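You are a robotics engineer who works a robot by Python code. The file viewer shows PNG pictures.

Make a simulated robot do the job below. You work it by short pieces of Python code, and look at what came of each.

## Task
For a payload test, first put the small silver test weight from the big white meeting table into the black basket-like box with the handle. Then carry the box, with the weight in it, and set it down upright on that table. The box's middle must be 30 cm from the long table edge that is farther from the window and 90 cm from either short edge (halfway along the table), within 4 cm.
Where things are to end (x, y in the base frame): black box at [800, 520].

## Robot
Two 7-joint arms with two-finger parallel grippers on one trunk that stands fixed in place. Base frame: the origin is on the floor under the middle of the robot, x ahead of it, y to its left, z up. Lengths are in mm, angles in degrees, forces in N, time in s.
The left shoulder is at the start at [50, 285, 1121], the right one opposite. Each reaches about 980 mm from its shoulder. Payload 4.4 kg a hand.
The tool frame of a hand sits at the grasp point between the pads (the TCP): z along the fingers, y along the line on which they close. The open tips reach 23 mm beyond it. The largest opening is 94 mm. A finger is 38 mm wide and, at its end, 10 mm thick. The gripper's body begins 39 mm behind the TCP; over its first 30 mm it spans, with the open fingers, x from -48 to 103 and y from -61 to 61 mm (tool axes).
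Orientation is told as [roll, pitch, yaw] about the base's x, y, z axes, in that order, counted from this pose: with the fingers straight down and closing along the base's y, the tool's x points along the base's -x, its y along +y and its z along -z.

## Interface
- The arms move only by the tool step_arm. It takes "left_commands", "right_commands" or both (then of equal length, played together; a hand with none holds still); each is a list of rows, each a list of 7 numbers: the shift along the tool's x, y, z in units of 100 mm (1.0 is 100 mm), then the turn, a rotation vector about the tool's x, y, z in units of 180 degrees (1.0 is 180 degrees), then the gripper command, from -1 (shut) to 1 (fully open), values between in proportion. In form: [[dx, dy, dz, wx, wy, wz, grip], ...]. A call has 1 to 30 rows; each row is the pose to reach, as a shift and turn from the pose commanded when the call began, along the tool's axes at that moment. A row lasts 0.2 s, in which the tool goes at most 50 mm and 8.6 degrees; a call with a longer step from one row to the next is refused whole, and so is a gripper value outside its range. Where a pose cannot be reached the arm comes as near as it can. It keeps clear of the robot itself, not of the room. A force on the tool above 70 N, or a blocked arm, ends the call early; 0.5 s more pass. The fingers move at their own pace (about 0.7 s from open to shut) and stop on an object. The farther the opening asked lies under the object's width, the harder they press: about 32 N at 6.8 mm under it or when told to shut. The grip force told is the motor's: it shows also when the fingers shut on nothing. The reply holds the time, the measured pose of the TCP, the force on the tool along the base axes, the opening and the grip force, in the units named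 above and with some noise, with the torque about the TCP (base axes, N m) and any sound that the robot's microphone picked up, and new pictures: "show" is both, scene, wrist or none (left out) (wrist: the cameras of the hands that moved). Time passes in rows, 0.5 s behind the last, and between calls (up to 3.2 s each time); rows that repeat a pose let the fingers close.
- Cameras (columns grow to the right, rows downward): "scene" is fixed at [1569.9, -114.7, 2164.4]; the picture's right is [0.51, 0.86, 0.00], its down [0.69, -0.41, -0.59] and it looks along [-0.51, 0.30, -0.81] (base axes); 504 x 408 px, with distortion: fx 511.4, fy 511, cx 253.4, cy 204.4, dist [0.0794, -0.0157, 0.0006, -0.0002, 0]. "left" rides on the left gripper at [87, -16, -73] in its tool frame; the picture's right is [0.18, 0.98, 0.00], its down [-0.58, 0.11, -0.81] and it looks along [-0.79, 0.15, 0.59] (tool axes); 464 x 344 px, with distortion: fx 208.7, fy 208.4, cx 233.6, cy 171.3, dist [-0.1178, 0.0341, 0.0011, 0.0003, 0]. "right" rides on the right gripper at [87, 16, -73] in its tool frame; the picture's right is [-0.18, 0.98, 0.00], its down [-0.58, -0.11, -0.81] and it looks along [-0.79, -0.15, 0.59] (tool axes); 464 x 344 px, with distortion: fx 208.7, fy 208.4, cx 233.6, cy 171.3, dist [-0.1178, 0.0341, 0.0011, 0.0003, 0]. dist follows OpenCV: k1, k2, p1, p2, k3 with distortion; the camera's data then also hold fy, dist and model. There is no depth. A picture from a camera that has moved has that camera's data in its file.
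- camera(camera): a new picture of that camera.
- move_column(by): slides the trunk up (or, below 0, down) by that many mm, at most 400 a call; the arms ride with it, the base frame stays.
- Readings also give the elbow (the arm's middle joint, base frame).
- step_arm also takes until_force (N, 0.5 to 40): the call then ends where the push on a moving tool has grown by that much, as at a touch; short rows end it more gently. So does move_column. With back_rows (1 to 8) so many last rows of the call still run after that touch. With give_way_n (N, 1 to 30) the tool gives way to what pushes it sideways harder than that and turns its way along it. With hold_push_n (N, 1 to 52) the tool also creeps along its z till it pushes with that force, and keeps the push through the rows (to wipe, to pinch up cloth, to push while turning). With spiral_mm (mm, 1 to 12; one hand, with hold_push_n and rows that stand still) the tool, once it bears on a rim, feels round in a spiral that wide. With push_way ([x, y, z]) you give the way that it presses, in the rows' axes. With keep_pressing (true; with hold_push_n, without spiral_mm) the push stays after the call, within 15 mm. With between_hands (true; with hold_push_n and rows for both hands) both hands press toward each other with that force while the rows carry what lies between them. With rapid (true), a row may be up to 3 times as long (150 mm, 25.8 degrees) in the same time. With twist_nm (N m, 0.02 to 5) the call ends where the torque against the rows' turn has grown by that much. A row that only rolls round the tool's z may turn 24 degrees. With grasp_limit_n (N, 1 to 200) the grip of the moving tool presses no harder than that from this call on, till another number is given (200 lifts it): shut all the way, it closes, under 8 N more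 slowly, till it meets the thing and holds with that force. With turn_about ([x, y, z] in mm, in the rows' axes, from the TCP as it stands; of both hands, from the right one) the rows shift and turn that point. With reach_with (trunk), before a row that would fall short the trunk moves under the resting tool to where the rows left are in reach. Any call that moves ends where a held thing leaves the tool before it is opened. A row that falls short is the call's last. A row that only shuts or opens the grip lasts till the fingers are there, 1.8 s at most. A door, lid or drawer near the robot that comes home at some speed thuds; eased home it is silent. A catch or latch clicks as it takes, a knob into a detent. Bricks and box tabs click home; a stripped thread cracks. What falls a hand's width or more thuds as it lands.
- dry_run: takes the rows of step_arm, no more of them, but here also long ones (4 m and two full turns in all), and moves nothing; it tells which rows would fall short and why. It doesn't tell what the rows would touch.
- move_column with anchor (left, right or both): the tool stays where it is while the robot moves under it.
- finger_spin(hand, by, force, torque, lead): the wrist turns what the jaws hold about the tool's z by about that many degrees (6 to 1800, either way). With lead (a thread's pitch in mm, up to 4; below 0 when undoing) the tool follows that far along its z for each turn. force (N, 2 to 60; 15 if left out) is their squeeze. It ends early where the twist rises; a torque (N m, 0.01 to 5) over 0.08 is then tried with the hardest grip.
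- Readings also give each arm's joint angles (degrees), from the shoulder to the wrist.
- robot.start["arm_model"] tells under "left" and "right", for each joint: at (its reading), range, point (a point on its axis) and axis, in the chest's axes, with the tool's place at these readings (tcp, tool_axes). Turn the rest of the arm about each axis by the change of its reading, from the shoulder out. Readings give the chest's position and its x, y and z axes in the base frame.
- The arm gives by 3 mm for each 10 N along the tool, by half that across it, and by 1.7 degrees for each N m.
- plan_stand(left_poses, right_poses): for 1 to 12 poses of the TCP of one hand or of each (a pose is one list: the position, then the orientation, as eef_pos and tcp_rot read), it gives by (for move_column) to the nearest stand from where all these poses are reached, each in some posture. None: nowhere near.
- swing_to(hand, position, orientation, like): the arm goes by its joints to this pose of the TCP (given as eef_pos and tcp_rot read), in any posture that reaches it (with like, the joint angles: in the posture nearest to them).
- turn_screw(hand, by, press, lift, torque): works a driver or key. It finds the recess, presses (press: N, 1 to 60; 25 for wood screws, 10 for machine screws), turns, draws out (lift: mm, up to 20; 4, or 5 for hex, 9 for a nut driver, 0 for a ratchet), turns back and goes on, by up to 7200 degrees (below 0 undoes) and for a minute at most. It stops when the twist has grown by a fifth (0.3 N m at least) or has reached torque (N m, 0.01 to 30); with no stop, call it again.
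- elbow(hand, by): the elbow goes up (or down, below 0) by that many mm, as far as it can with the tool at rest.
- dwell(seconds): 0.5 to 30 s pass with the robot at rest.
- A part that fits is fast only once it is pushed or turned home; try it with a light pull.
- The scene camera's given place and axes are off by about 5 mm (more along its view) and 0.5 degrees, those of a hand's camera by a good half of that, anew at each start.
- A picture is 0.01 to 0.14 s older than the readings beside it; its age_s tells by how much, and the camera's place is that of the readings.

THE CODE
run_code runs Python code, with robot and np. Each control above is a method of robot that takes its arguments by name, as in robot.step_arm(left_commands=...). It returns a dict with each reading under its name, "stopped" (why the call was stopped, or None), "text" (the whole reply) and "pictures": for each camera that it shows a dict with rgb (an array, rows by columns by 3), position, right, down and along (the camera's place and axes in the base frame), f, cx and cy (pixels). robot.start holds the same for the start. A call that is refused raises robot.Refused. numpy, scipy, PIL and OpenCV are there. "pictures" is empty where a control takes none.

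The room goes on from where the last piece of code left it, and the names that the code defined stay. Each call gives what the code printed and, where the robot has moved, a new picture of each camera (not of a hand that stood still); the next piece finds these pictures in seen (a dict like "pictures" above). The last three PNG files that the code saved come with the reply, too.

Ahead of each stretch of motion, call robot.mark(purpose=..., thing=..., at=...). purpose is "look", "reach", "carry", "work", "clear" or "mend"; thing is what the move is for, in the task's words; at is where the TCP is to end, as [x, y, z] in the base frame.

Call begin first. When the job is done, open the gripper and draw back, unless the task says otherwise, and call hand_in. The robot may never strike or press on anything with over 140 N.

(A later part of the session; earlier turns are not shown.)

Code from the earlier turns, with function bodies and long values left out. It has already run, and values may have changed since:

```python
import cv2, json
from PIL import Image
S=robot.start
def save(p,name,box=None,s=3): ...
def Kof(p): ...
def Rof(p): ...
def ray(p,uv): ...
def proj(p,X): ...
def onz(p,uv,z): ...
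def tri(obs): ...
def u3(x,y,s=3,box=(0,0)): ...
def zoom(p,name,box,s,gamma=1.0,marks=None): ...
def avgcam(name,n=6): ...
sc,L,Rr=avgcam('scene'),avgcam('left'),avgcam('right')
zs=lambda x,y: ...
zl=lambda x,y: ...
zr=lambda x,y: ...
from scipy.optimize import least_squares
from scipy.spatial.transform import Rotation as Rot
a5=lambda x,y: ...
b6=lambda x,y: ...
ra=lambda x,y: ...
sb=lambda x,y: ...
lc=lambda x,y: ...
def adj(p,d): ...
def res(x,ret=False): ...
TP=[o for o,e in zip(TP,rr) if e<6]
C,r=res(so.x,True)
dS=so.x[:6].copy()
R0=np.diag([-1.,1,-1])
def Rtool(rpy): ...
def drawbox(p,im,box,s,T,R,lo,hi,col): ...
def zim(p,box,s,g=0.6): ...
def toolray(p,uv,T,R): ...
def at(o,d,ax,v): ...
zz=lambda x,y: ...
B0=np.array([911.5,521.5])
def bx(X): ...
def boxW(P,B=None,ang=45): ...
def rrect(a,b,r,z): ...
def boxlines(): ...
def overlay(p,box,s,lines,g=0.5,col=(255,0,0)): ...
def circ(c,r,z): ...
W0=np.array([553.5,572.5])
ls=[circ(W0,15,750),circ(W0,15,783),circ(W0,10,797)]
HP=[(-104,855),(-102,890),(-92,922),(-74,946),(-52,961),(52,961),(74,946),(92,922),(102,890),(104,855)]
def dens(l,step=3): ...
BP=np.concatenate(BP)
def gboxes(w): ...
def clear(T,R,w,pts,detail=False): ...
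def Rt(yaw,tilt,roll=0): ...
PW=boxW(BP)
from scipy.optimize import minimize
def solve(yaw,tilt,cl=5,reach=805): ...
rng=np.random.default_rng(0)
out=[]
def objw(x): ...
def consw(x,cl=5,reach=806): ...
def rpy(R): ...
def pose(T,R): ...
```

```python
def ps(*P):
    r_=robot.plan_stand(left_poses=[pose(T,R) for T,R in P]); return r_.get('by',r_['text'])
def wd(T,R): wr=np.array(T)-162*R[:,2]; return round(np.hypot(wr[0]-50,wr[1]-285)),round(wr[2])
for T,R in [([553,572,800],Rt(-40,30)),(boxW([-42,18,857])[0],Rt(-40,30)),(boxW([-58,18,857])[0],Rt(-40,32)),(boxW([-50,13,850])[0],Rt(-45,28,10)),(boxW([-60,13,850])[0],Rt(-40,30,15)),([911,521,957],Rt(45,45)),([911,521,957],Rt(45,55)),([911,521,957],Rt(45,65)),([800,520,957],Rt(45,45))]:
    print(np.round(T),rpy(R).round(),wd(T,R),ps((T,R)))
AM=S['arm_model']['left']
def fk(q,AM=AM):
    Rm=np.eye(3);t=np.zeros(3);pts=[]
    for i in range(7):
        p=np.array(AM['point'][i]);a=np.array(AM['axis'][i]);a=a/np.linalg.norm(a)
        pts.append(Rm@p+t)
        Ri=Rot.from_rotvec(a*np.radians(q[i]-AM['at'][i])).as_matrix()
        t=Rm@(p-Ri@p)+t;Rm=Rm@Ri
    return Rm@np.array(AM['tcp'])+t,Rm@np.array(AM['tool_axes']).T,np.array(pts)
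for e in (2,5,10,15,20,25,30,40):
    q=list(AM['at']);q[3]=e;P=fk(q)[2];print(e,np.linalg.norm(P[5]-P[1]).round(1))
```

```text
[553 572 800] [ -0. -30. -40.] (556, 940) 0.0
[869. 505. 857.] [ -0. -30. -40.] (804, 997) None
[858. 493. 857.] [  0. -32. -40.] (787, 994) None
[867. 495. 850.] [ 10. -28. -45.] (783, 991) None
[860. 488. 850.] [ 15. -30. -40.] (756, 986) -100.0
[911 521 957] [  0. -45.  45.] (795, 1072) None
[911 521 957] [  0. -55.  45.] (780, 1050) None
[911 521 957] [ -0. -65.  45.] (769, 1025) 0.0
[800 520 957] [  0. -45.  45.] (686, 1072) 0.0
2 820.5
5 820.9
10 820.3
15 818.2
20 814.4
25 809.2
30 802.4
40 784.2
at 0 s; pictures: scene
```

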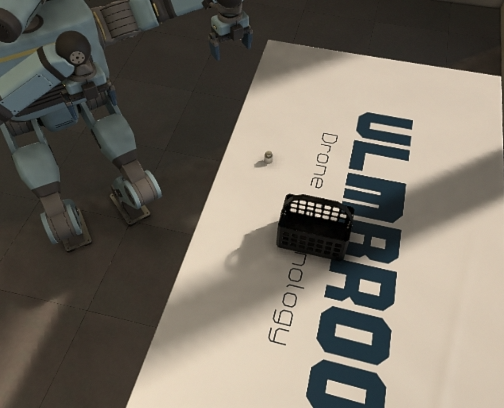

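```python
from scipy.spatial.transform import Slerp
cmdT=np.array([457.2,481.3,1223.0]);cmdR=Rtool([0,0,0])
def row(T,R,g,T0=None,R0_=None):
    T0=cmdT if T0 is None else T0; R0_=cmdR if R0_ is None else R0_
    return [float(v) for v in np.r_[R0_.T@(np.array(T)-T0)/100,Rot.from_matrix(R0_.T@R).as_rotvec()/np.pi,g]]
for T,R in [(boxW([-42,18,857+110])[0],Rt(-40,30)),(boxW([-58,18,857+110])[0],Rt(-40,32)),(boxW([-42,18,857])[0],Rt(-40,30)),([911,521,957+60],Rt(45,45)),([911,521,957+60],Rt(45,35)),([911,521,957],Rt(45,55))]:
    d=robot.dry_run(left_commands=[row([553,572,900],Rt(-40,30),0),row(T,R,0)])
    print(wd(T,R),d['text'],'\n')
print(d.keys())
```

```text
(804, 1107) every row is in reach 

(787, 1104) every row is in reach 

(804, 997) every row is in reach 

(795, 1132) every row is in reach 

(813, 1150) every row is in reach 

(780, 1050) every row is in reach 

dict_keys(['stopped', 'text', 'every row is in reach', 'pictures'])
at 0 s; pictures: scene
```

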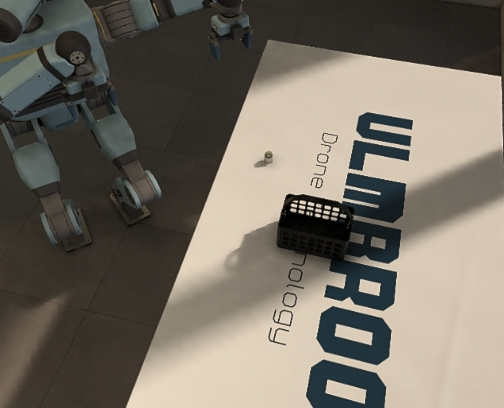

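```python
def cons2(x,cl,zs,reach):
    R=Rt(*x[3:]); T=boxW(x[:3])[0]; wr=T-162*R[:,2]
    return np.r_[clear(T,R,42,PW,True)-cl,reach-np.linalg.norm(wr-[50,285,zs])]
for cl in (5,7):
  for zs_ in (1121,1030):
    for rmax in (0,6,12):
        best=None
        for x in ([-45,15,850,-45,26,rmax],[-55,20,860,-42,30,rmax]):
            o=minimize(objw,x,constraints={'type':'ineq','fun':lambda x:cons2(x,cl,zs_,808)},bounds=[(-85,85),(-5,45),(780,950),(-60,-20),(10,50),(-.01,rmax)],method='SLSQP',options={'maxiter':80})
            if cons2(o.x,cl,zs_,808).min()>-.5 and (best is None or o.fun<best.fun): best=o
        if best is not None: print(cl,zs_,rmax,round(best.fun),best.x.round(1),cons2(best.x,0,zs_,808).round(0))
```

```text
5 1121 0 829 [-54.2  21.6 856.2 -44.4  28.7  -0. ] [ 5.  5. 21. 18.  5. 14.  5. 24. 39. 40. 42.  0.]
5 1121 6 825 [-40.    7.6 851.8 -45.   35.5   6. ] [11. 15. 34. 32.  5.  5.  6. 20. 35. 26. 24. -0.]
5 1121 12 821 [-32.2  13.7 847.6 -45.   26.1  11.4] [10. 14. 26. 31.  5.  5. 11.  9. 22. 28. 24. -0.]
5 1030 0 822 [-39.9   1.1 849.2 -40.5  36.5  -0. ] [18. 22. 33. 29.  5.  5.  9. 14. 30. 19. 19.  0.]
5 1030 6 816 [-37.7  11.9 842.5 -45.   25.4   6. ] [12. 16. 30. 31.  5.  5. 14.  7. 18. 28. 24. -0.]
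5 1030 12 816 [-36.9  12.4 842.4 -45.   24.8   6.5] [11. 16. 29. 30.  5.  5. 15.  7. 17. 28. 24.  0.]
7 1121 0 834 [-51.   19.5 861.3 -45.   33.3  -0. ] [ 7.  7. 24. 21.  7. 18.  7. 30. 47. 40. 44. -0.]
7 1121 6 831 [-35.5   5.1 858.  -44.   39.3   6. ] [13. 17. 37. 33.  7.  7.  7. 23. 41. 23. 24. -0.]
7 1121 12 827 [-26.8  11.3 853.5 -45.   30.1  12. ] [12. 14. 28. 34.  7.  7.  7. 12. 28. 26. 25.  0.]
7 1030 0 830 [-36.2  -1.  856.3 -41.   41.2  -0. ] [18. 22. 31. 27.  7.  7.  8. 20. 38. 18. 21.  0.]
7 1030 6 825 [-22.9   0.9 852.1 -39.2  35.8   6. ] [15. 24. 35. 27.  7.  7. 10.  8. 26. 15. 17. -0.]
7 1030 12 822 [-31.6   9.4 848.6 -45.   29.1   7. ] [12. 16. 31. 35.  7.  7. 11. 10. 24. 26. 25. -0.]
at 0 s; pictures: none, as the robot has not moved
```

```python
last=None;log=[]
def gopen(w): return float(np.clip(w/47-1,-1,1))
def sync(r_):
    global cmdT,cmdR
    cmdT=np.array(r_['left_eef_pos'],float);cmdR=Rtool(r_['left_tcp_rot'])
def path(wps,v=40,w=7,smooth=True,ease=True,T0=None,R0_=None):
    # wps: list of (T,R); corners are rounded, ends eased
    Ts=[cmdT if T0 is None else T0]+[np.array(a[0],float) for a in wps];Rs=Rot.from_matrix([cmdR if R0_ is None else R0_]+[a[1] for a in wps])
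    d=[max(np.linalg.norm(Ts[i+1]-Ts[i])/v,np.degrees((Rs[i].inv()*Rs[i+1]).magnitude())/w,1e-3) for i in range(len(wps))]
    k=np.r_[0,np.cumsum(d)];tot=k[-1]
    n=int(np.ceil(tot+(2 if ease else 0)))
    sp=np.ones(n)
    if ease and n>=4: sp[0]=sp[-1]=.3; sp[1]=sp[-2]=.7
    s=np.minimum(np.cumsum(sp)/sp.sum()*tot,tot)
    sl=Slerp(k,Rs);Ts=np.array(Ts)
    f=lambda u:np.array([np.interp(u,k,Ts[:,j]) for j in range(3)])
    out=[]
    for u in s:
        h=min(.8,u,tot-u) if smooth else 0
        out.append((np.mean([f(x) for x in np.linspace(u-h,u+h,7)],0),sl([u])[0].as_matrix()))
    return out
def go(P,g,dry=False,**kw):
    global cmdT,cmdR,last
    gs=g if np.ndim(g) else [g]*len(P)
    rows=[row(T,R,gg) for (T,R),gg in zip(P,gs)]
    if dry: print('dry:',len(rows),robot.dry_run(left_commands=rows)['text']); return
    last=robot.step_arm(left_commands=rows,**kw); log.append(last)
    if last['stopped']: sync(last)
    else: cmdT,cmdR=np.array(P[-1][0],float),P[-1][1]
    print('stopped',last['stopped'],'pos',last['left_eef_pos'],'want',np.round(P[-1][0],1),'rot',last['left_tcp_rot'],rpy(P[-1][1]).round(1),'F',last['left_contact_force'],'tq',last['left_torque'],'open',last['left_opening'],last['left_grasp_force'],'q',last['left_joint angles'],'elbow',last['left_elbow'])
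    ex=[l for l in last['text'].split('\n') if not l.startswith(('left_','right_','time','chest','trunk'))]
    if ex: print(ex)
Rg=Rt(-45,28); Tg=np.array([553.5,572.5,796.]); Tpre=Tg-85*Rg[:,2]
robot.mark(purpose='reach',thing='small silver test weight',at=[float(v) for v in Tg])
r_=robot.move_column(by=-90); print(r_['text']); sync(r_)
P=path([(Tpre-60*Rg[:,2],Rt(-40,25)),(Tpre,Rg)])
go(P,0,dry=True)
go(P,list(np.linspace(1,gopen(64),len(P))))
```

```text
time: 1.7
left_eef_pos: [456.9, 482.1, 1133.2]
left_tcp_rot: [-0.1, 0.0, 0.0]
left_contact_force: [-0.1, -0.1, 0.0]
left_torque: [0.0, 0.0, 0.01]
left_opening: 93.9
left_grasp_force: 0.1
left_joint angles: [130.1, 73.5, -98.5, 106.6, 110.5, -115.1, 36.9]
left_elbow: [157.6, 680.8, 1120.4]
right_eef_pos: [508.6, 43.4, 1154.9]
right_tcp_rot: [0.0, -0.1, 0.0]
right_contact_force: [1.0, -0.1, 0.1]
right_torque: [0.0, 0.0, -0.02]
right_opening: 94.2
right_grasp_force: 0.1
right_joint angles: [104.3, 6.4, -67.0, 84.9, -76.7, 115.1, -95.6]
right_elbow: [457.8, -313.4, 1143.6]
trunk travel left (down, up): [-110.0, 453.0]
chest position: [-0.3, -0.3, 1031.9]
chest axes: [[1.0, 0.0, 0.0004], [0.0, 1.0, 0.0002], [-0.0004, -0.0002, 1.0]]
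dry: 11 every row is in reach
stopped None pos [525.6, 599.8, 870.0] want [525.3 600.7 871.1] rot [0.4, -28.0, -45.0] [  0. -28. -45.] F [0.4, 0.5, 0.0] tq [0.0, -0.03, 0.01] open 64.4 0.0 q [104.2, 89.3, -107.0, 99.7, 106.7, -64.5, -38.9] elbow [76.7, 703.6, 1031.8]
["left joints allow a turn about the tool's z of: [130.0, -210.0]"]
at 4 s; pictures: scene, right, left
```

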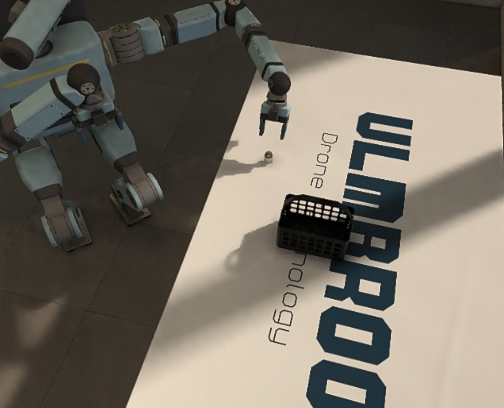

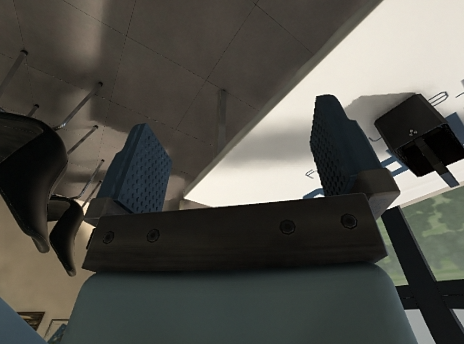

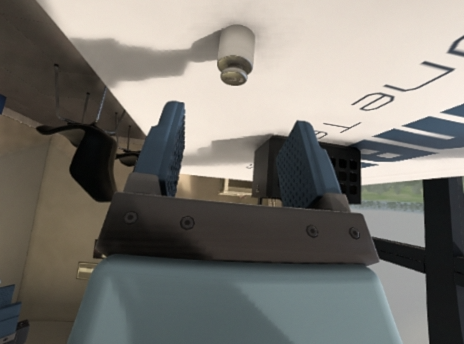

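```python
L1=avgcam('left');S1=adj(avgcam('scene'),dS);R1=avgcam('right')
print({k:L1[k] for k in ('position','right','down','along')})
ls=[circ(W0,15,750),circ(W0,15,783),circ(W0,10,793)]
Image.fromarray(np.hstack([zim(L1,(205,15,270,95),12,1),overlay(L1,(205,15,270,95),12,ls,1)])).save('a.png')
zoom(L1,'b.png',(110,60,464,260),4,0.7)
zoom(S1,'c.png',(235,60,315,175),10,0.7)
```

```text
{'position': array([435.3, 667.1, 894.2]), 'right': array([ 0.5808,  0.8096, -0.0848]), 'down': array([ 0.171 , -0.0193,  0.9851]), 'along': array([ 0.7959, -0.5866, -0.1496])}
at 4 s; pictures: a.png, b.png, c.png
```

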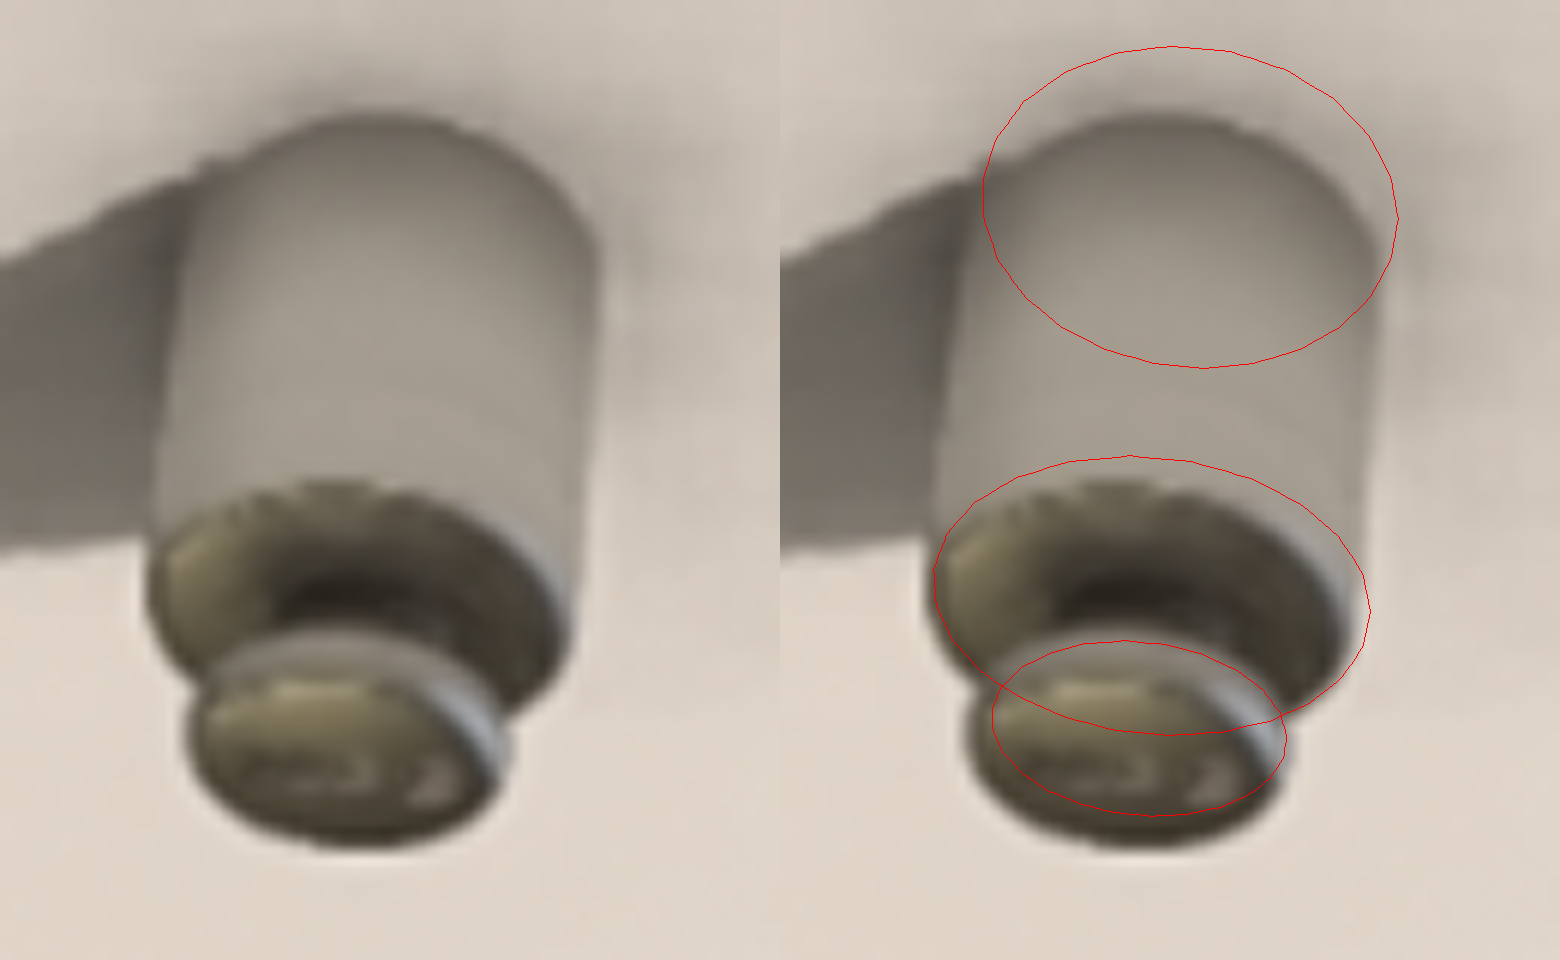

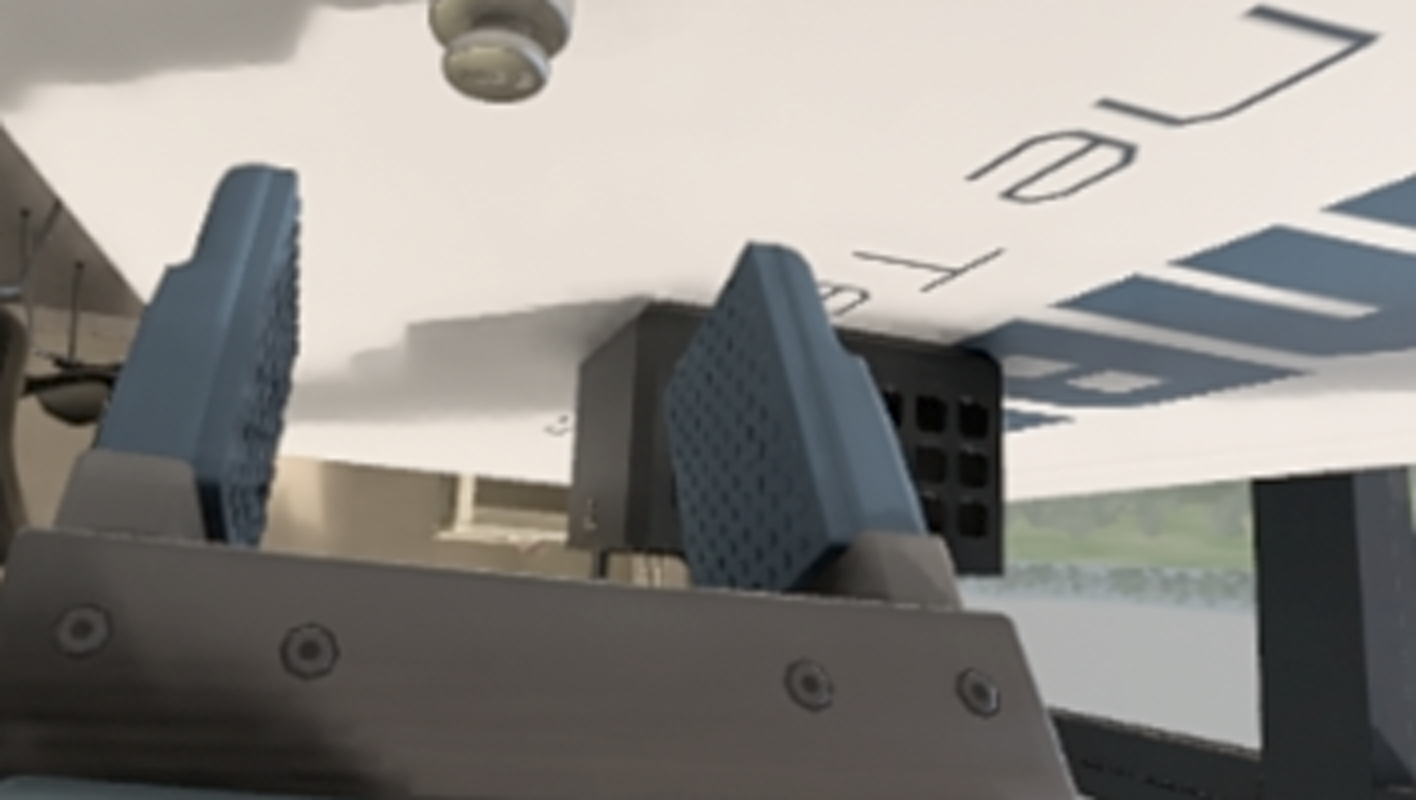

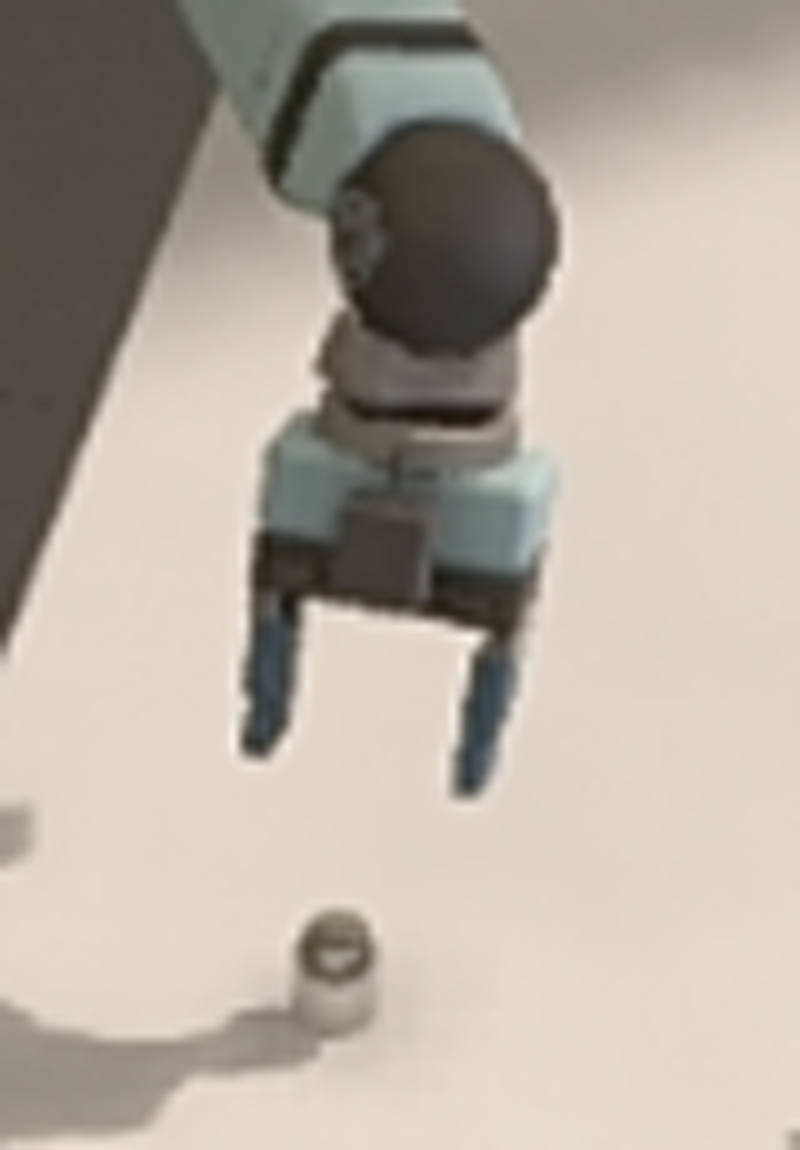

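```python
def adjc(p,d):
    q=dict(p); Rc=Rof(p); q['position']=np.array(p['position'])+Rc.T@d[:3]
    Rn=Rc.T@Rot.from_rotvec(np.radians(d[3:])).as_matrix()
    q['right'],q['down'],q['along']=Rn.T; return q
l4=lambda x,y:u3(x,y,4,(110,60))
camT={'position':np.array([87.,-16,-73]),'f':208.7,'fy':208.4,'cx':233.6,'cy':171.3,'dist':L['dist']}
Rc=Rof(L1)@Rtool(last['left_tcp_rot']); Rc0=Rof(L)@Rtool([0,0,0]); print(Rc.round(3),Rc0.round(3))
camT['right'],camT['down'],camT['along']=Rc0
print((L1['position']-last['left_eef_pos'])@Rtool(last['left_tcp_rot']))
TP2=[list(o) for o in TP]
def addto(cam,uv,new):
    for o in TP2:
        for k,u_ in o:
            if k==cam and np.allclose(u_,uv): o.append(new); return
    TP2.append([(cam,uv),new])
for a,b in [(zl(880,228),(955,272)),(b6(257,755),(1055,305)),(b6(330,726),(1137,275)),(b6(351,717),(1168,262)),(b6(419,686),(1277,226)),(b6(441,674),(1322,209)),(zl(875,390),(1020,319)),(b6(361,938),(1312,373)),(b6(500,514),(1378,37)),(b6(476,463),(1250,10)),(b6(394,502),(1097,102)),(b6(294,556),(967,180))]:
    addto('l',a,('l1',l4(*b)))
FP=[((19,-32.2,23),l4(297,170)),((19,32.2,23),l4(750,243)),((-19,32.2,23),l4(666,392)),((19,-47,23),u3(468,297)),((-19,-47,23),u3(487,432)),((19,47,23),u3(958,375)),((-19,47,23),u3(886,478))]
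SC=[l4(83,628),l4(310,650),l4(810,684),l4(979,692)]
w12=lambda x,y:u3(x,y,12,(205,15)); 
def cdist(p,cc,uv):
    q=proj(p,cc); a=q[:-1];b=q[1:];t=np.clip(((uv-a)*(b-a)).sum(1)/((b-a)**2).sum(1),0,1)
    d=np.linalg.norm(a+t[:,None]*(b-a)-uv,axis=1); i=d.argmin(); return d[i]*np.sign((b[i]-a[i])[0]*(uv-a[i])[1]-(b[i]-a[i])[1]*(uv-a[i])[0])
def circ2(c,r,z): t=np.linspace(0,2*np.pi,73); return np.c_[c[0]+r*np.cos(t),c[1]+r*np.sin(t),np.full(73,z)]
base_pts=[w12(*a) for a in [(250,155),(310,122),(380,113),(460,130),(540,178),(590,235)]]
top_pts=[w12(*a) for a in [(145,575),(200,503),(330,470),(450,492),(540,550),(575,630)]]
knob_pts=[w12(*a) for a in [(185,735),(230,812),(360,852),(470,825),(512,750)]]
CAM={'s':sc,'l':L,'r':Rr,'l1':L1}
def mk(x): return {k:(adj(p,x[:6]) if k[0]=='s' else adjc(p,x[6:12] if k[0]=='l' else x[12:18])) for k,p in CAM.items()}
def res2(x,ret=False):
    C=mk(x); z=x[18]; W=x[19:21]; rw,hb,rk,hk=x[21:25]; xr,zr_,y1,y2=x[25:29]
    r=[]
    for j,o in enumerate(TP2):
        X=[x[29+2*j],x[30+2*j],z]
        for k,uv in o: r+=list((proj(C[k],X)[0]-uv)/0.45)
    ct=adjc(camT,x[6:12]); rf=[]
    for X,uv in FP: rf+=list((proj(ct,X)[0]-uv)/2.5)
    for y,uv in zip((-y1,-y2,y2,y1),SC): rf+=list((proj(ct,[xr,y,zr_])[0]-uv)/.6)
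    rw_=[cdist(C['l1'],circ2(W,rw,z+.5),np.array(u_))/.5 for u_ in base_pts]+[cdist(C['l1'],circ2(W,rw,z+hb),np.array(u_))/.6 for u_ in top_pts]+[cdist(C['l1'],circ2(W,rk,z+hk),np.array(u_))/.6 for u_ in knob_pts]
    rw_+=list((proj(C['l'],[*W,z+hk])[0]-u3(625,480,18,(230,20)))/.6)+list((proj(C['s'],[*W,z+hk])[0]-zs(168,165))/.8)
    pr=np.r_[x[:3]/4,x[3:6]/.35,x[6:9]/2,x[9:12]/.25,x[12:15]/2,x[15:18]/.25,(xr-22)/3]
    if ret: return C,np.array(r),np.array(rf),np.array(rw_)
    return np.r_[r,rf,rw_,pr]
x0=np.r_[dS,np.zeros(12),750,W0,15,32,11,44,22,-45,38,22,np.concatenate([onz(C[o[0][0]],o[0][1],750)[:2] for o in TP2])]
s2=least_squares(res2,x0,loss='soft_l1',max_nfev=25)
np.set_printoptions(suppress=True,linewidth=160)
C2,r,rf,rw_=res2(s2.x,True);print(s2.x[:29].round(2));print(r.std(),np.abs(r).max(),rf.round(1),rw_.round(1))
print('sd',np.sqrt(np.diag(np.linalg.inv(s2.jac.T@s2.jac)))[:29].round(2))
```

```text
[[ 0.183  0.983  0.006]
 [-0.581  0.113 -0.806]
 [-0.793  0.144  0.592]] [[ 0.184  0.983  0.   ]
 [-0.582  0.109 -0.806]
 [-0.792  0.149  0.592]]
[ 87.03449328 -15.74864368 -73.79699995]
[  0.9    0.37  -0.73   0.3   -0.57  -0.32  -1.88  -1.78  -2.8   -0.15  -0.17  -0.08  -0.15  -0.03   0.99   0.02  -0.11   0.22 749.75 553.47 568.09  15.27
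  29.64  11.54  41.14  25.62 -47.6   39.45  21.66]
0.5643903582552977 2.751682840699661 [ 0.6 -0.4 -0.2 -0.7 -0.4  0.5  0.9 -0.4  0.5  0.6  0.1 -0.8 -0.4  0.9 -0.1  0.4 -0.1 -0.1 -0.1 -0.1 -0.  -0.2] [-0.4  0.5  0.6 -0.2 -0.9  0.1  0.2  0.3  0.1 -0.1 -0.3  0.  -0.6 -0.1  0.4 -0.1  0.5  0.2  0.1 -0.3  0.2]
sd [3.81 3.3  3.91 0.15 0.14 0.15 0.75 0.81 1.36 0.08 0.15 0.1  1.86 1.82 1.82 0.13 0.15 0.15 0.92 1.02 1.05 0.36 0.43 0.4  0.61 2.28 1.27 1.5  0.83]
at 4 s; pictures: none, as the robot has not moved
```

```python
dS=s2.x[:6].copy();dL=s2.x[6:12].copy();dR=s2.x[12:18].copy();W1=s2.x[19:21].copy()
Tg=np.array([554.4,567.3,795.3])
robot.mark(purpose='reach',thing='small silver test weight',at=[float(v) for v in Tg])
P=path([(Tg,Rg)],v=25)
go(P+[P[-1]]*2,[gopen(64)]*(len(P)-2)+[gopen(56),gopen(48),gopen(44),-1])
print(last['text'])
```

```text
stopped None pos [552.5, 568.0, 795.3] want [554.4 567.3 795.3] rot [0.1, -27.9, -45.0] [  0. -28. -45.] F [-0.4, -0.2, -0.1] tq [-0.04, 0.01, -0.02] open 29.7 32.2 q [96.4, 83.2, -110.7, 97.8, 106.2, -52.4, -38.2] elbow [116.6, 701.6, 1038.7]
["left joints allow a turn about the tool's z of: [130.0, -210.0]"]
time: 7.1
left_eef_pos: [552.5, 568.0, 795.3]
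left_tcp_rot: [0.1, -27.9, -45.0]
left_contact_force: [-0.4, -0.2, -0.1]
left_mean force: [0.18, 0.01, 0.2]
left_torque: [-0.04, 0.01, -0.02]
left_opening: 29.7
left_grasp_force: 32.2
left_joint angles: [96.4, 83.2, -110.7, 97.8, 106.2, -52.4, -38.2]
left_elbow: [116.6, 701.6, 1038.7]
right_eef_pos: [508.6, 42.7, 1154.4]
right_tcp_rot: [0.0, -0.1, 0.0]
right_contact_force: [-0.8, 0.2, -0.6]
right_mean force: [-0.16, 0.18, 0.16]
right_torque: [0.03, 0.05, 0.0]
right_opening: 94.2
right_grasp_force: 0.0
right_joint angles: [103.9, 6.6, -67.2, 85.4, -76.9, 114.8, -95.5]
right_elbow: [455.0, -316.0, 1142.2]
left joints allow a turn about the tool's z of: [130.0, -210.0]
trunk travel left (down, up): [-110.0, 453.0]
chest position: [0.5, -0.0, 1035.9]
chest axes: [[1.0, 0.0, 0.0], [0.0, 1.0, 0.0], [0.0, 0.0, 1.0]]
at 7 s; pictures: scene, left
```

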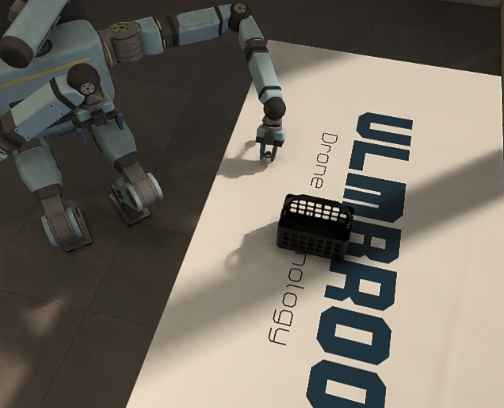

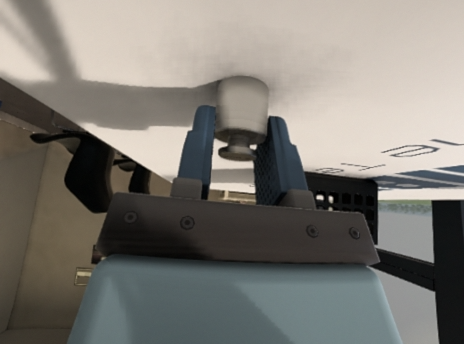

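```python
L2=adjc(avgcam('left'),dL)
ls=[circ(W1,15.3,750),circ(W1,15.3,779.6),circ(W1,11.5,791)]
Image.fromarray(np.hstack([zim(L2,(180,60,310,210),6,.8),overlay(L2,(180,60,310,210),6,ls,.8)])).save('a.png')
def gboxes(w):
    h=w/2
    return [((-19,h,-39),(19,h+15,0)),((-19,-h-15,-39),(19,-h,0)),((-19,h,0),(19,h+10,23)),((-19,-h-10,0),(19,-h,23)),
     ((-26,-49,-60),(26,49,-39)),((-31,-44,-93),(31,44,-60)),((-48,-17,-81),(-28,19,-45)),((-37,-37,-118),(37,37,-92)),((-38,-40,-200),(38,40,-118)),
     ((64,-40,-102),(103,8,-54)),((30,-35,-118),(90,5,-78))]
Wtool=(np.concatenate([circ(W1,15.3,z) for z in (750,765,780)])-np.array([553.3,567.8,795.3]))@Rg
def wclear(T,R,PW):
    Wp=T+Wtool@R.T; return np.sqrt(((Wp[:,None]-PW[None])**2).sum(2).min())
def allc(x,PW=None,w=42,B=None,ang=45):
    PW=boxW(BP,B,ang)
    R=Rt(*x[3:]);T=boxW(x[:3],B,ang)[0]; return np.r_[clear(T,R,w,PW,True),wclear(T,R,PW)]
def reachd(x,zs_=1035):
    R=Rt(*x[3:]);T=boxW(x[:3])[0]; return np.linalg.norm(T-162*R[:,2]-[50,285,zs_])
for z in (846,850,855,865,880,900,920,940,960):
    f=lambda v:np.array([v[0],v[1],z,v[2],v[3],v[4]])
    o=minimize(lambda v:-v[5]+.05*abs(v[3]-30),[-38,12+(z-846)*.5,-45,28,6,3],constraints={'type':'ineq','fun':lambda v:np.r_[allc(f(v))-v[5],804-reachd(f(v))]},bounds=[(-45,-30),(-5,100),(-48,-40),(20,38),(0,8),(0,25)],method='SLSQP')
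    print(z,o.x.round(1),allc(f(o.x)).round(0),round(reachd(f(o.x))))
```

```text
846 [-35.1   9.4 -45.   28.1   8.    4.6] [12. 17. 31. 35.  5.  5. 11.  9. 23. 26. 22. 34.] 804
850 [-32.4   7.3 -45.   31.1   8.    5.8] [13. 17. 33. 37.  6.  6.  8. 11. 27. 24. 23. 37.] 804
855 [-34.8   3.6 -45.   37.4   5.3   6.4] [15. 18. 35. 32.  6.  6.  6. 19. 37. 22. 23. 40.] 804
865 [-40.7  19.2 -43.8  33.9   0.9   8.4] [ 8.  9. 24. 25.  8. 17.  8. 30. 50. 38. 45. 26.] 804
880 [-30.   24.7 -45.   38.    2.9  11.8] [12. 12. 19. 21. 18. 27. 12. 45. 67. 45. 57. 22.] 804
900 [-36.2  33.8 -48.   38.    3.7  15.3] [19. 16. 18. 16. 29. 38. 15. 62. 87. 61. 79. 15.] 797
920 [-37.4  52.5 -42.9  30.    8.    1.6] [ 38.  26.  19.  14.  39.  51.  30.  79. 104.  87. 106.   2.] 778
940 [-39.4  57.  -44.9  28.1   0.   20.8] [ 32.  31.  31.  23.  50.  67.  49.  97. 123. 113. 116.  21.] 800
960 [-38.  69. -45.  30.   6.  25.] [ 46.  43.  34.  31.  72.  90.  73. 121. 146. 130. 134.  40.] 781
at 7 s; pictures: a.png
```

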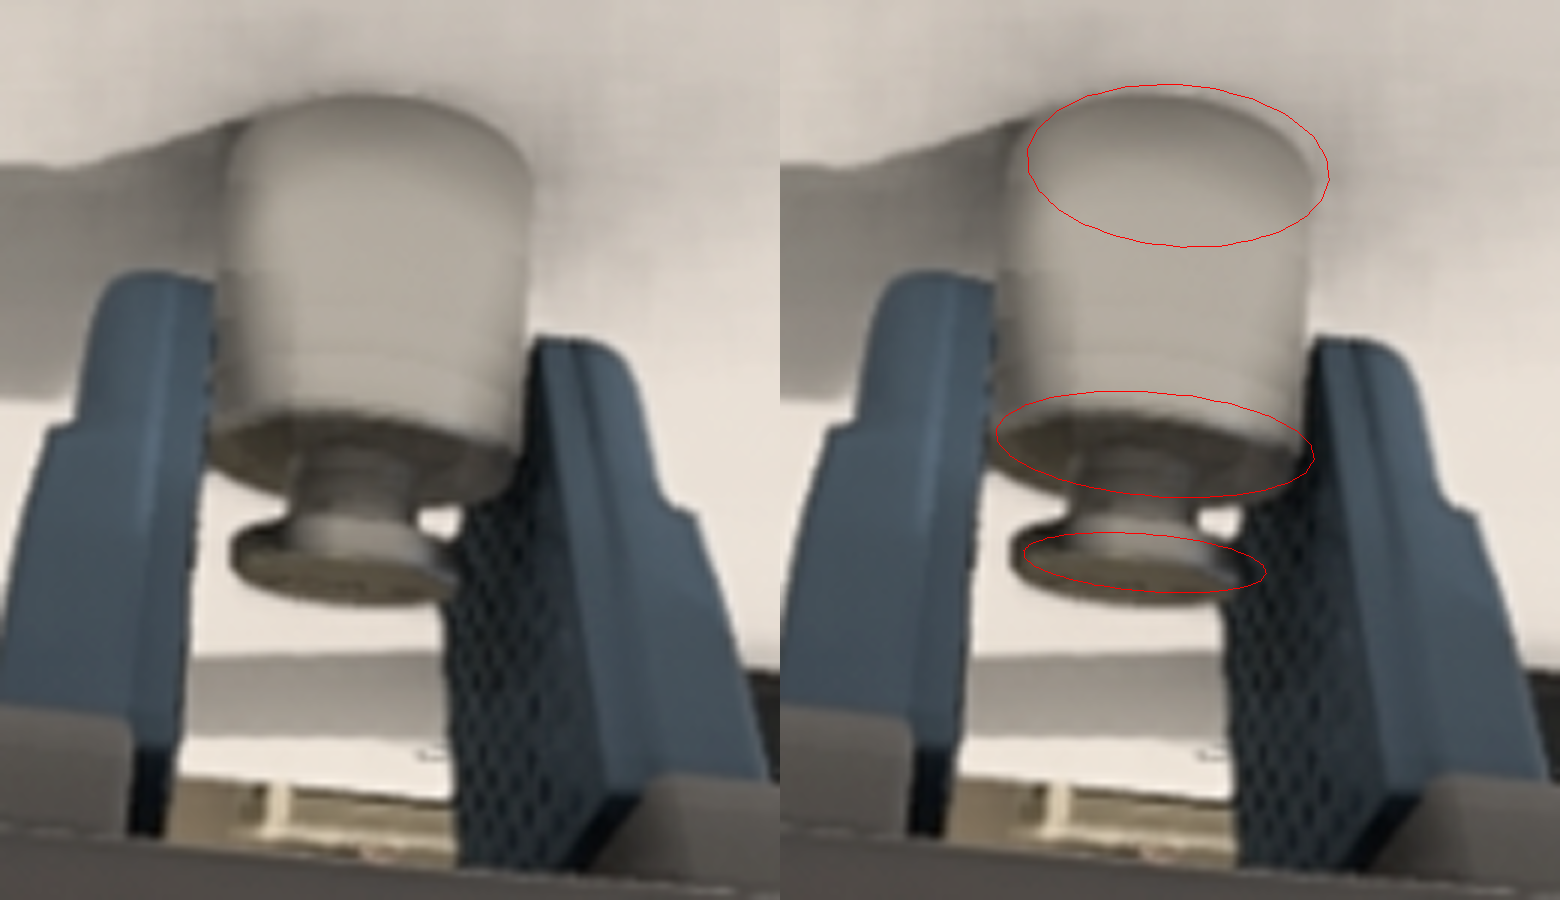

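```python
def bp(x,B=None,ang=45): return (boxW(x[:3],B,ang)[0],Rt(x[3]+ang-45,x[4],x[5]))
hover=[-38,64,958,-45,33,3]
robot.mark(purpose='carry',thing='small silver test weight',at=[float(v) for v in bp([-35,8,850,-45,31,6])[0]])
P=path([(Tg+[0,0,55],Rg),([690,565,950],Rt(-45,30,1)),([780,562,975],Rt(-45,32,2)),bp(hover)],v=36)
print([round(min(clear(T,R,30,PW),wclear(T,R,PW))) for T,R in P])
go(P,-1,dry=True)
go(P+[P[-1]]*0,-1)
```

```text
[219, 215, 203, 179, 154, 134, 119, 101, 82, 67, 51, 35, 26]
dry: 13 every row is in reach
stopped stopped in row 9 (left hand): the held thing left the tool; the commanded pose is now the measured one pos [670.8, 564.1, 936.7] want [839.4 539.9 958. ] rot [0.6, -29.7, -45.1] [  3. -33. -45.] F [-0.4, -0.8, -0.5] tq [0.04, -0.01, 0.02] open 0.0 22.0 q [103.6, 69.0, -102.9, 79.4, 112.4, -66.5, -38.6] elbow [214.7, 669.9, 1070.5]
["left joints allow a turn about the tool's z of: [130.0, -210.0]", 'heard: thud', 'stopped in row 9 (left hand): the held thing left the tool; the commanded pose is now the measured one']
at 9 s; pictures: scene, left
```

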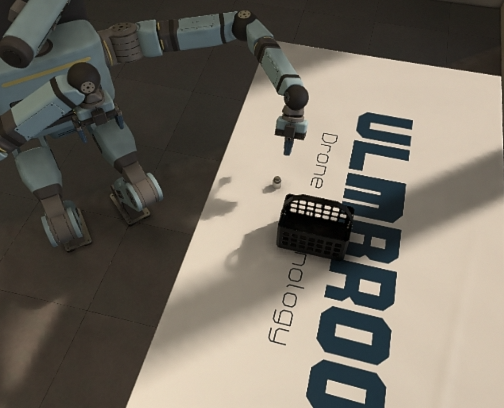

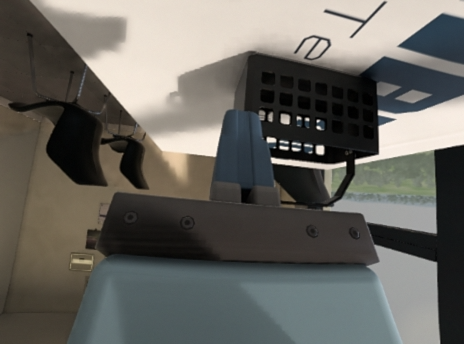

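```python
print(last['text'])
S3=adj(avgcam('scene'),dS);L3=adjc(avgcam('left'),dL);R3=adjc(avgcam('right'),dR)
Image.fromarray(np.hstack([zim(S1,(253,142,283,172),20,1),zim(S3,(262,167,292,197),20,1)])).save('a.png')
ls=[boxW(l) for l in [rrect(107,63,8,874),rrect(107,63,8,752),np.array([[s,9,z] for s,z in HP]),np.array([[s,-9,z] for s,z in HP])]]
Image.fromarray(np.vstack([zim(L3,(220,40,400,220),6,.5),overlay(L3,(220,40,400,220),6,ls,.5)])).save('b.png')
Image.fromarray(overlay(S3,(255,165,365,270),10,ls)).save('c.png')
```

```text
time: 9.2
left_eef_pos: [670.8, 564.1, 936.7]
left_tcp_rot: [0.6, -29.7, -45.1]
left_contact_force: [-0.4, -0.8, -0.5]
left_torque: [0.04, -0.01, 0.02]
left_opening: 0.0
left_grasp_force: 22.0
left_joint angles: [103.6, 69.0, -102.9, 79.4, 112.4, -66.5, -38.6]
left_elbow: [214.7, 669.9, 1070.5]
right_eef_pos: [510.4, 42.9, 1153.3]
right_tcp_rot: [0.0, -0.1, 0.0]
right_contact_force: [-0.2, 0.4, -0.3]
right_torque: [-0.03, 0.01, -0.02]
right_opening: 94.2
right_grasp_force: 0.1
right_joint angles: [103.9, 6.6, -67.2, 85.3, -76.9, 114.8, -95.6]
right_elbow: [456.9, -312.8, 1142.3]
left joints allow a turn about the tool's z of: [130.0, -210.0]
trunk travel left (down, up): [-116.0, 447.0]
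chest position: [1.1, 0.1, 1033.6]
chest axes: [[1.0, -0.0001, -0.0003], [0.0001, 1.0, 0.0003], [0.0003, -0.0003, 1.0]]
heard: thud
stopped in row 9 (left hand): the held thing left the tool; the commanded pose is now the measured one
at 9 s; pictures: a.png, c.png
```

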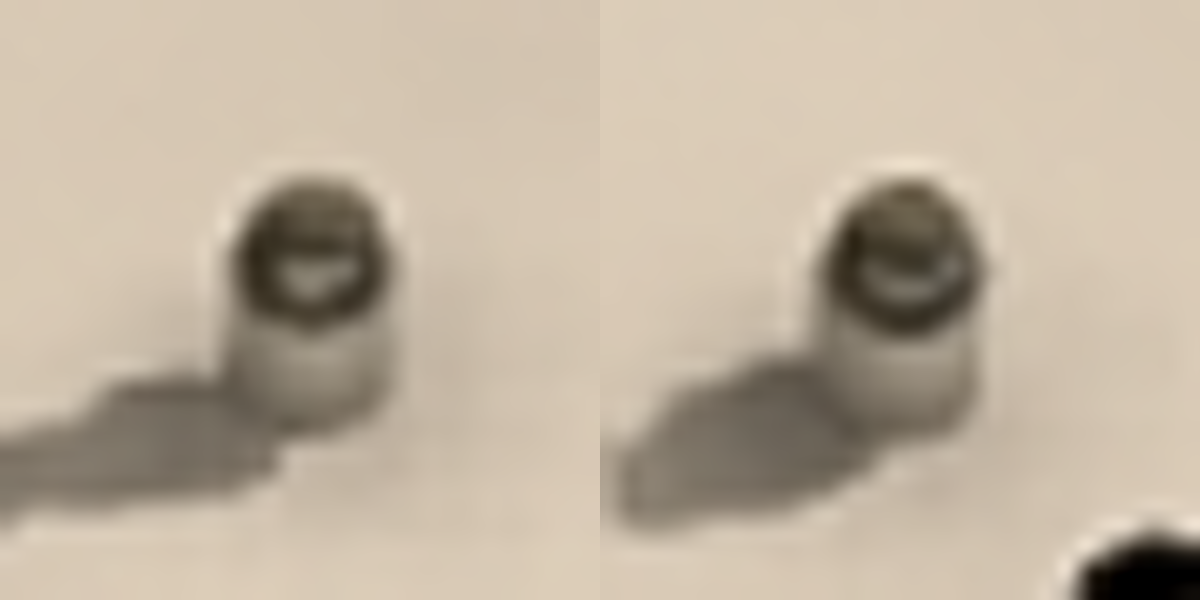

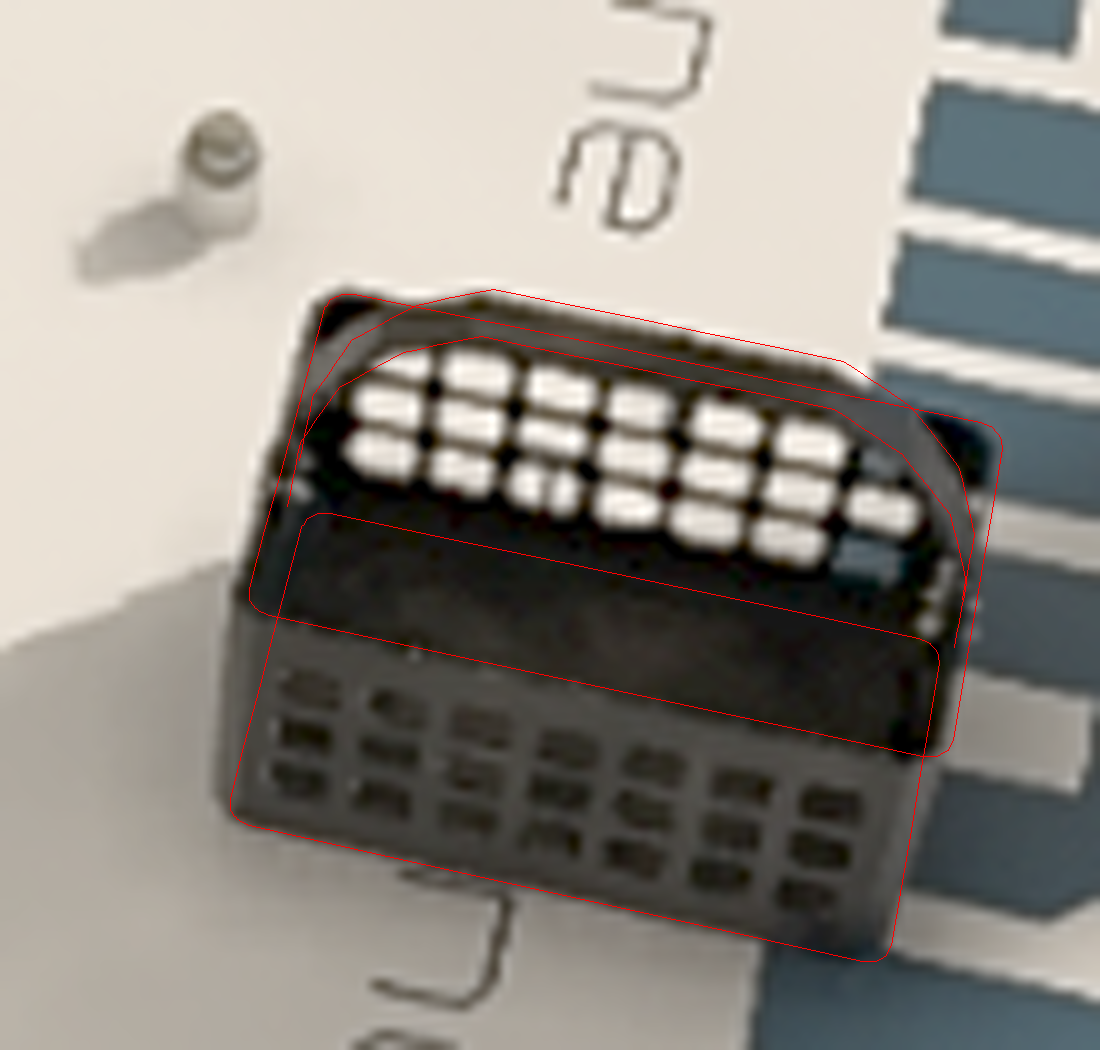

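```python
def wloc(p,box):
    im=p['rgb'][box[1]:box[3],box[0]:box[2]].astype(float).mean(2); w=np.clip(110-im,0,None)
    w=(im<115)*(115-im); yy,xx=np.mgrid[box[1]:box[3],box[0]:box[2]]
    return (xx*w).sum()/w.sum(),(yy*w).sum()/w.sum()
a=wloc(S1,(263,150,274,159));b=wloc(S3,(272,175,283,184));print(a,b)
d=onz(S3,b,783)-onz(S1,a,783); W2=W1+d[:2];print(onz(S1,a,783),W2)
d2=onz(S3,u3(302,310,20,(262,167)),772)-onz(S1,u3(310,305,20,(253,142)),772);print(W1+d2[:2])
Image.fromarray(np.hstack([zim(L3,(230,40,390,215),5,.5),overlay(L3,(230,40,390,215),5,ls,.5)])).save('b.png')
Image.fromarray(overlay(R3,(364,80,464,195),9,ls)).save('c.png')
```

```text
(np.float64(267.77201322860685), np.float64(154.77118644067795)) (np.float64(276.2923334573874), np.float64(180.1153703014514))
[555.07978342 569.6310015  783.        ] [666.65220276 529.63222173]
[666.69116248 530.0415982 ]
at 9 s; pictures: b.png, c.png
```

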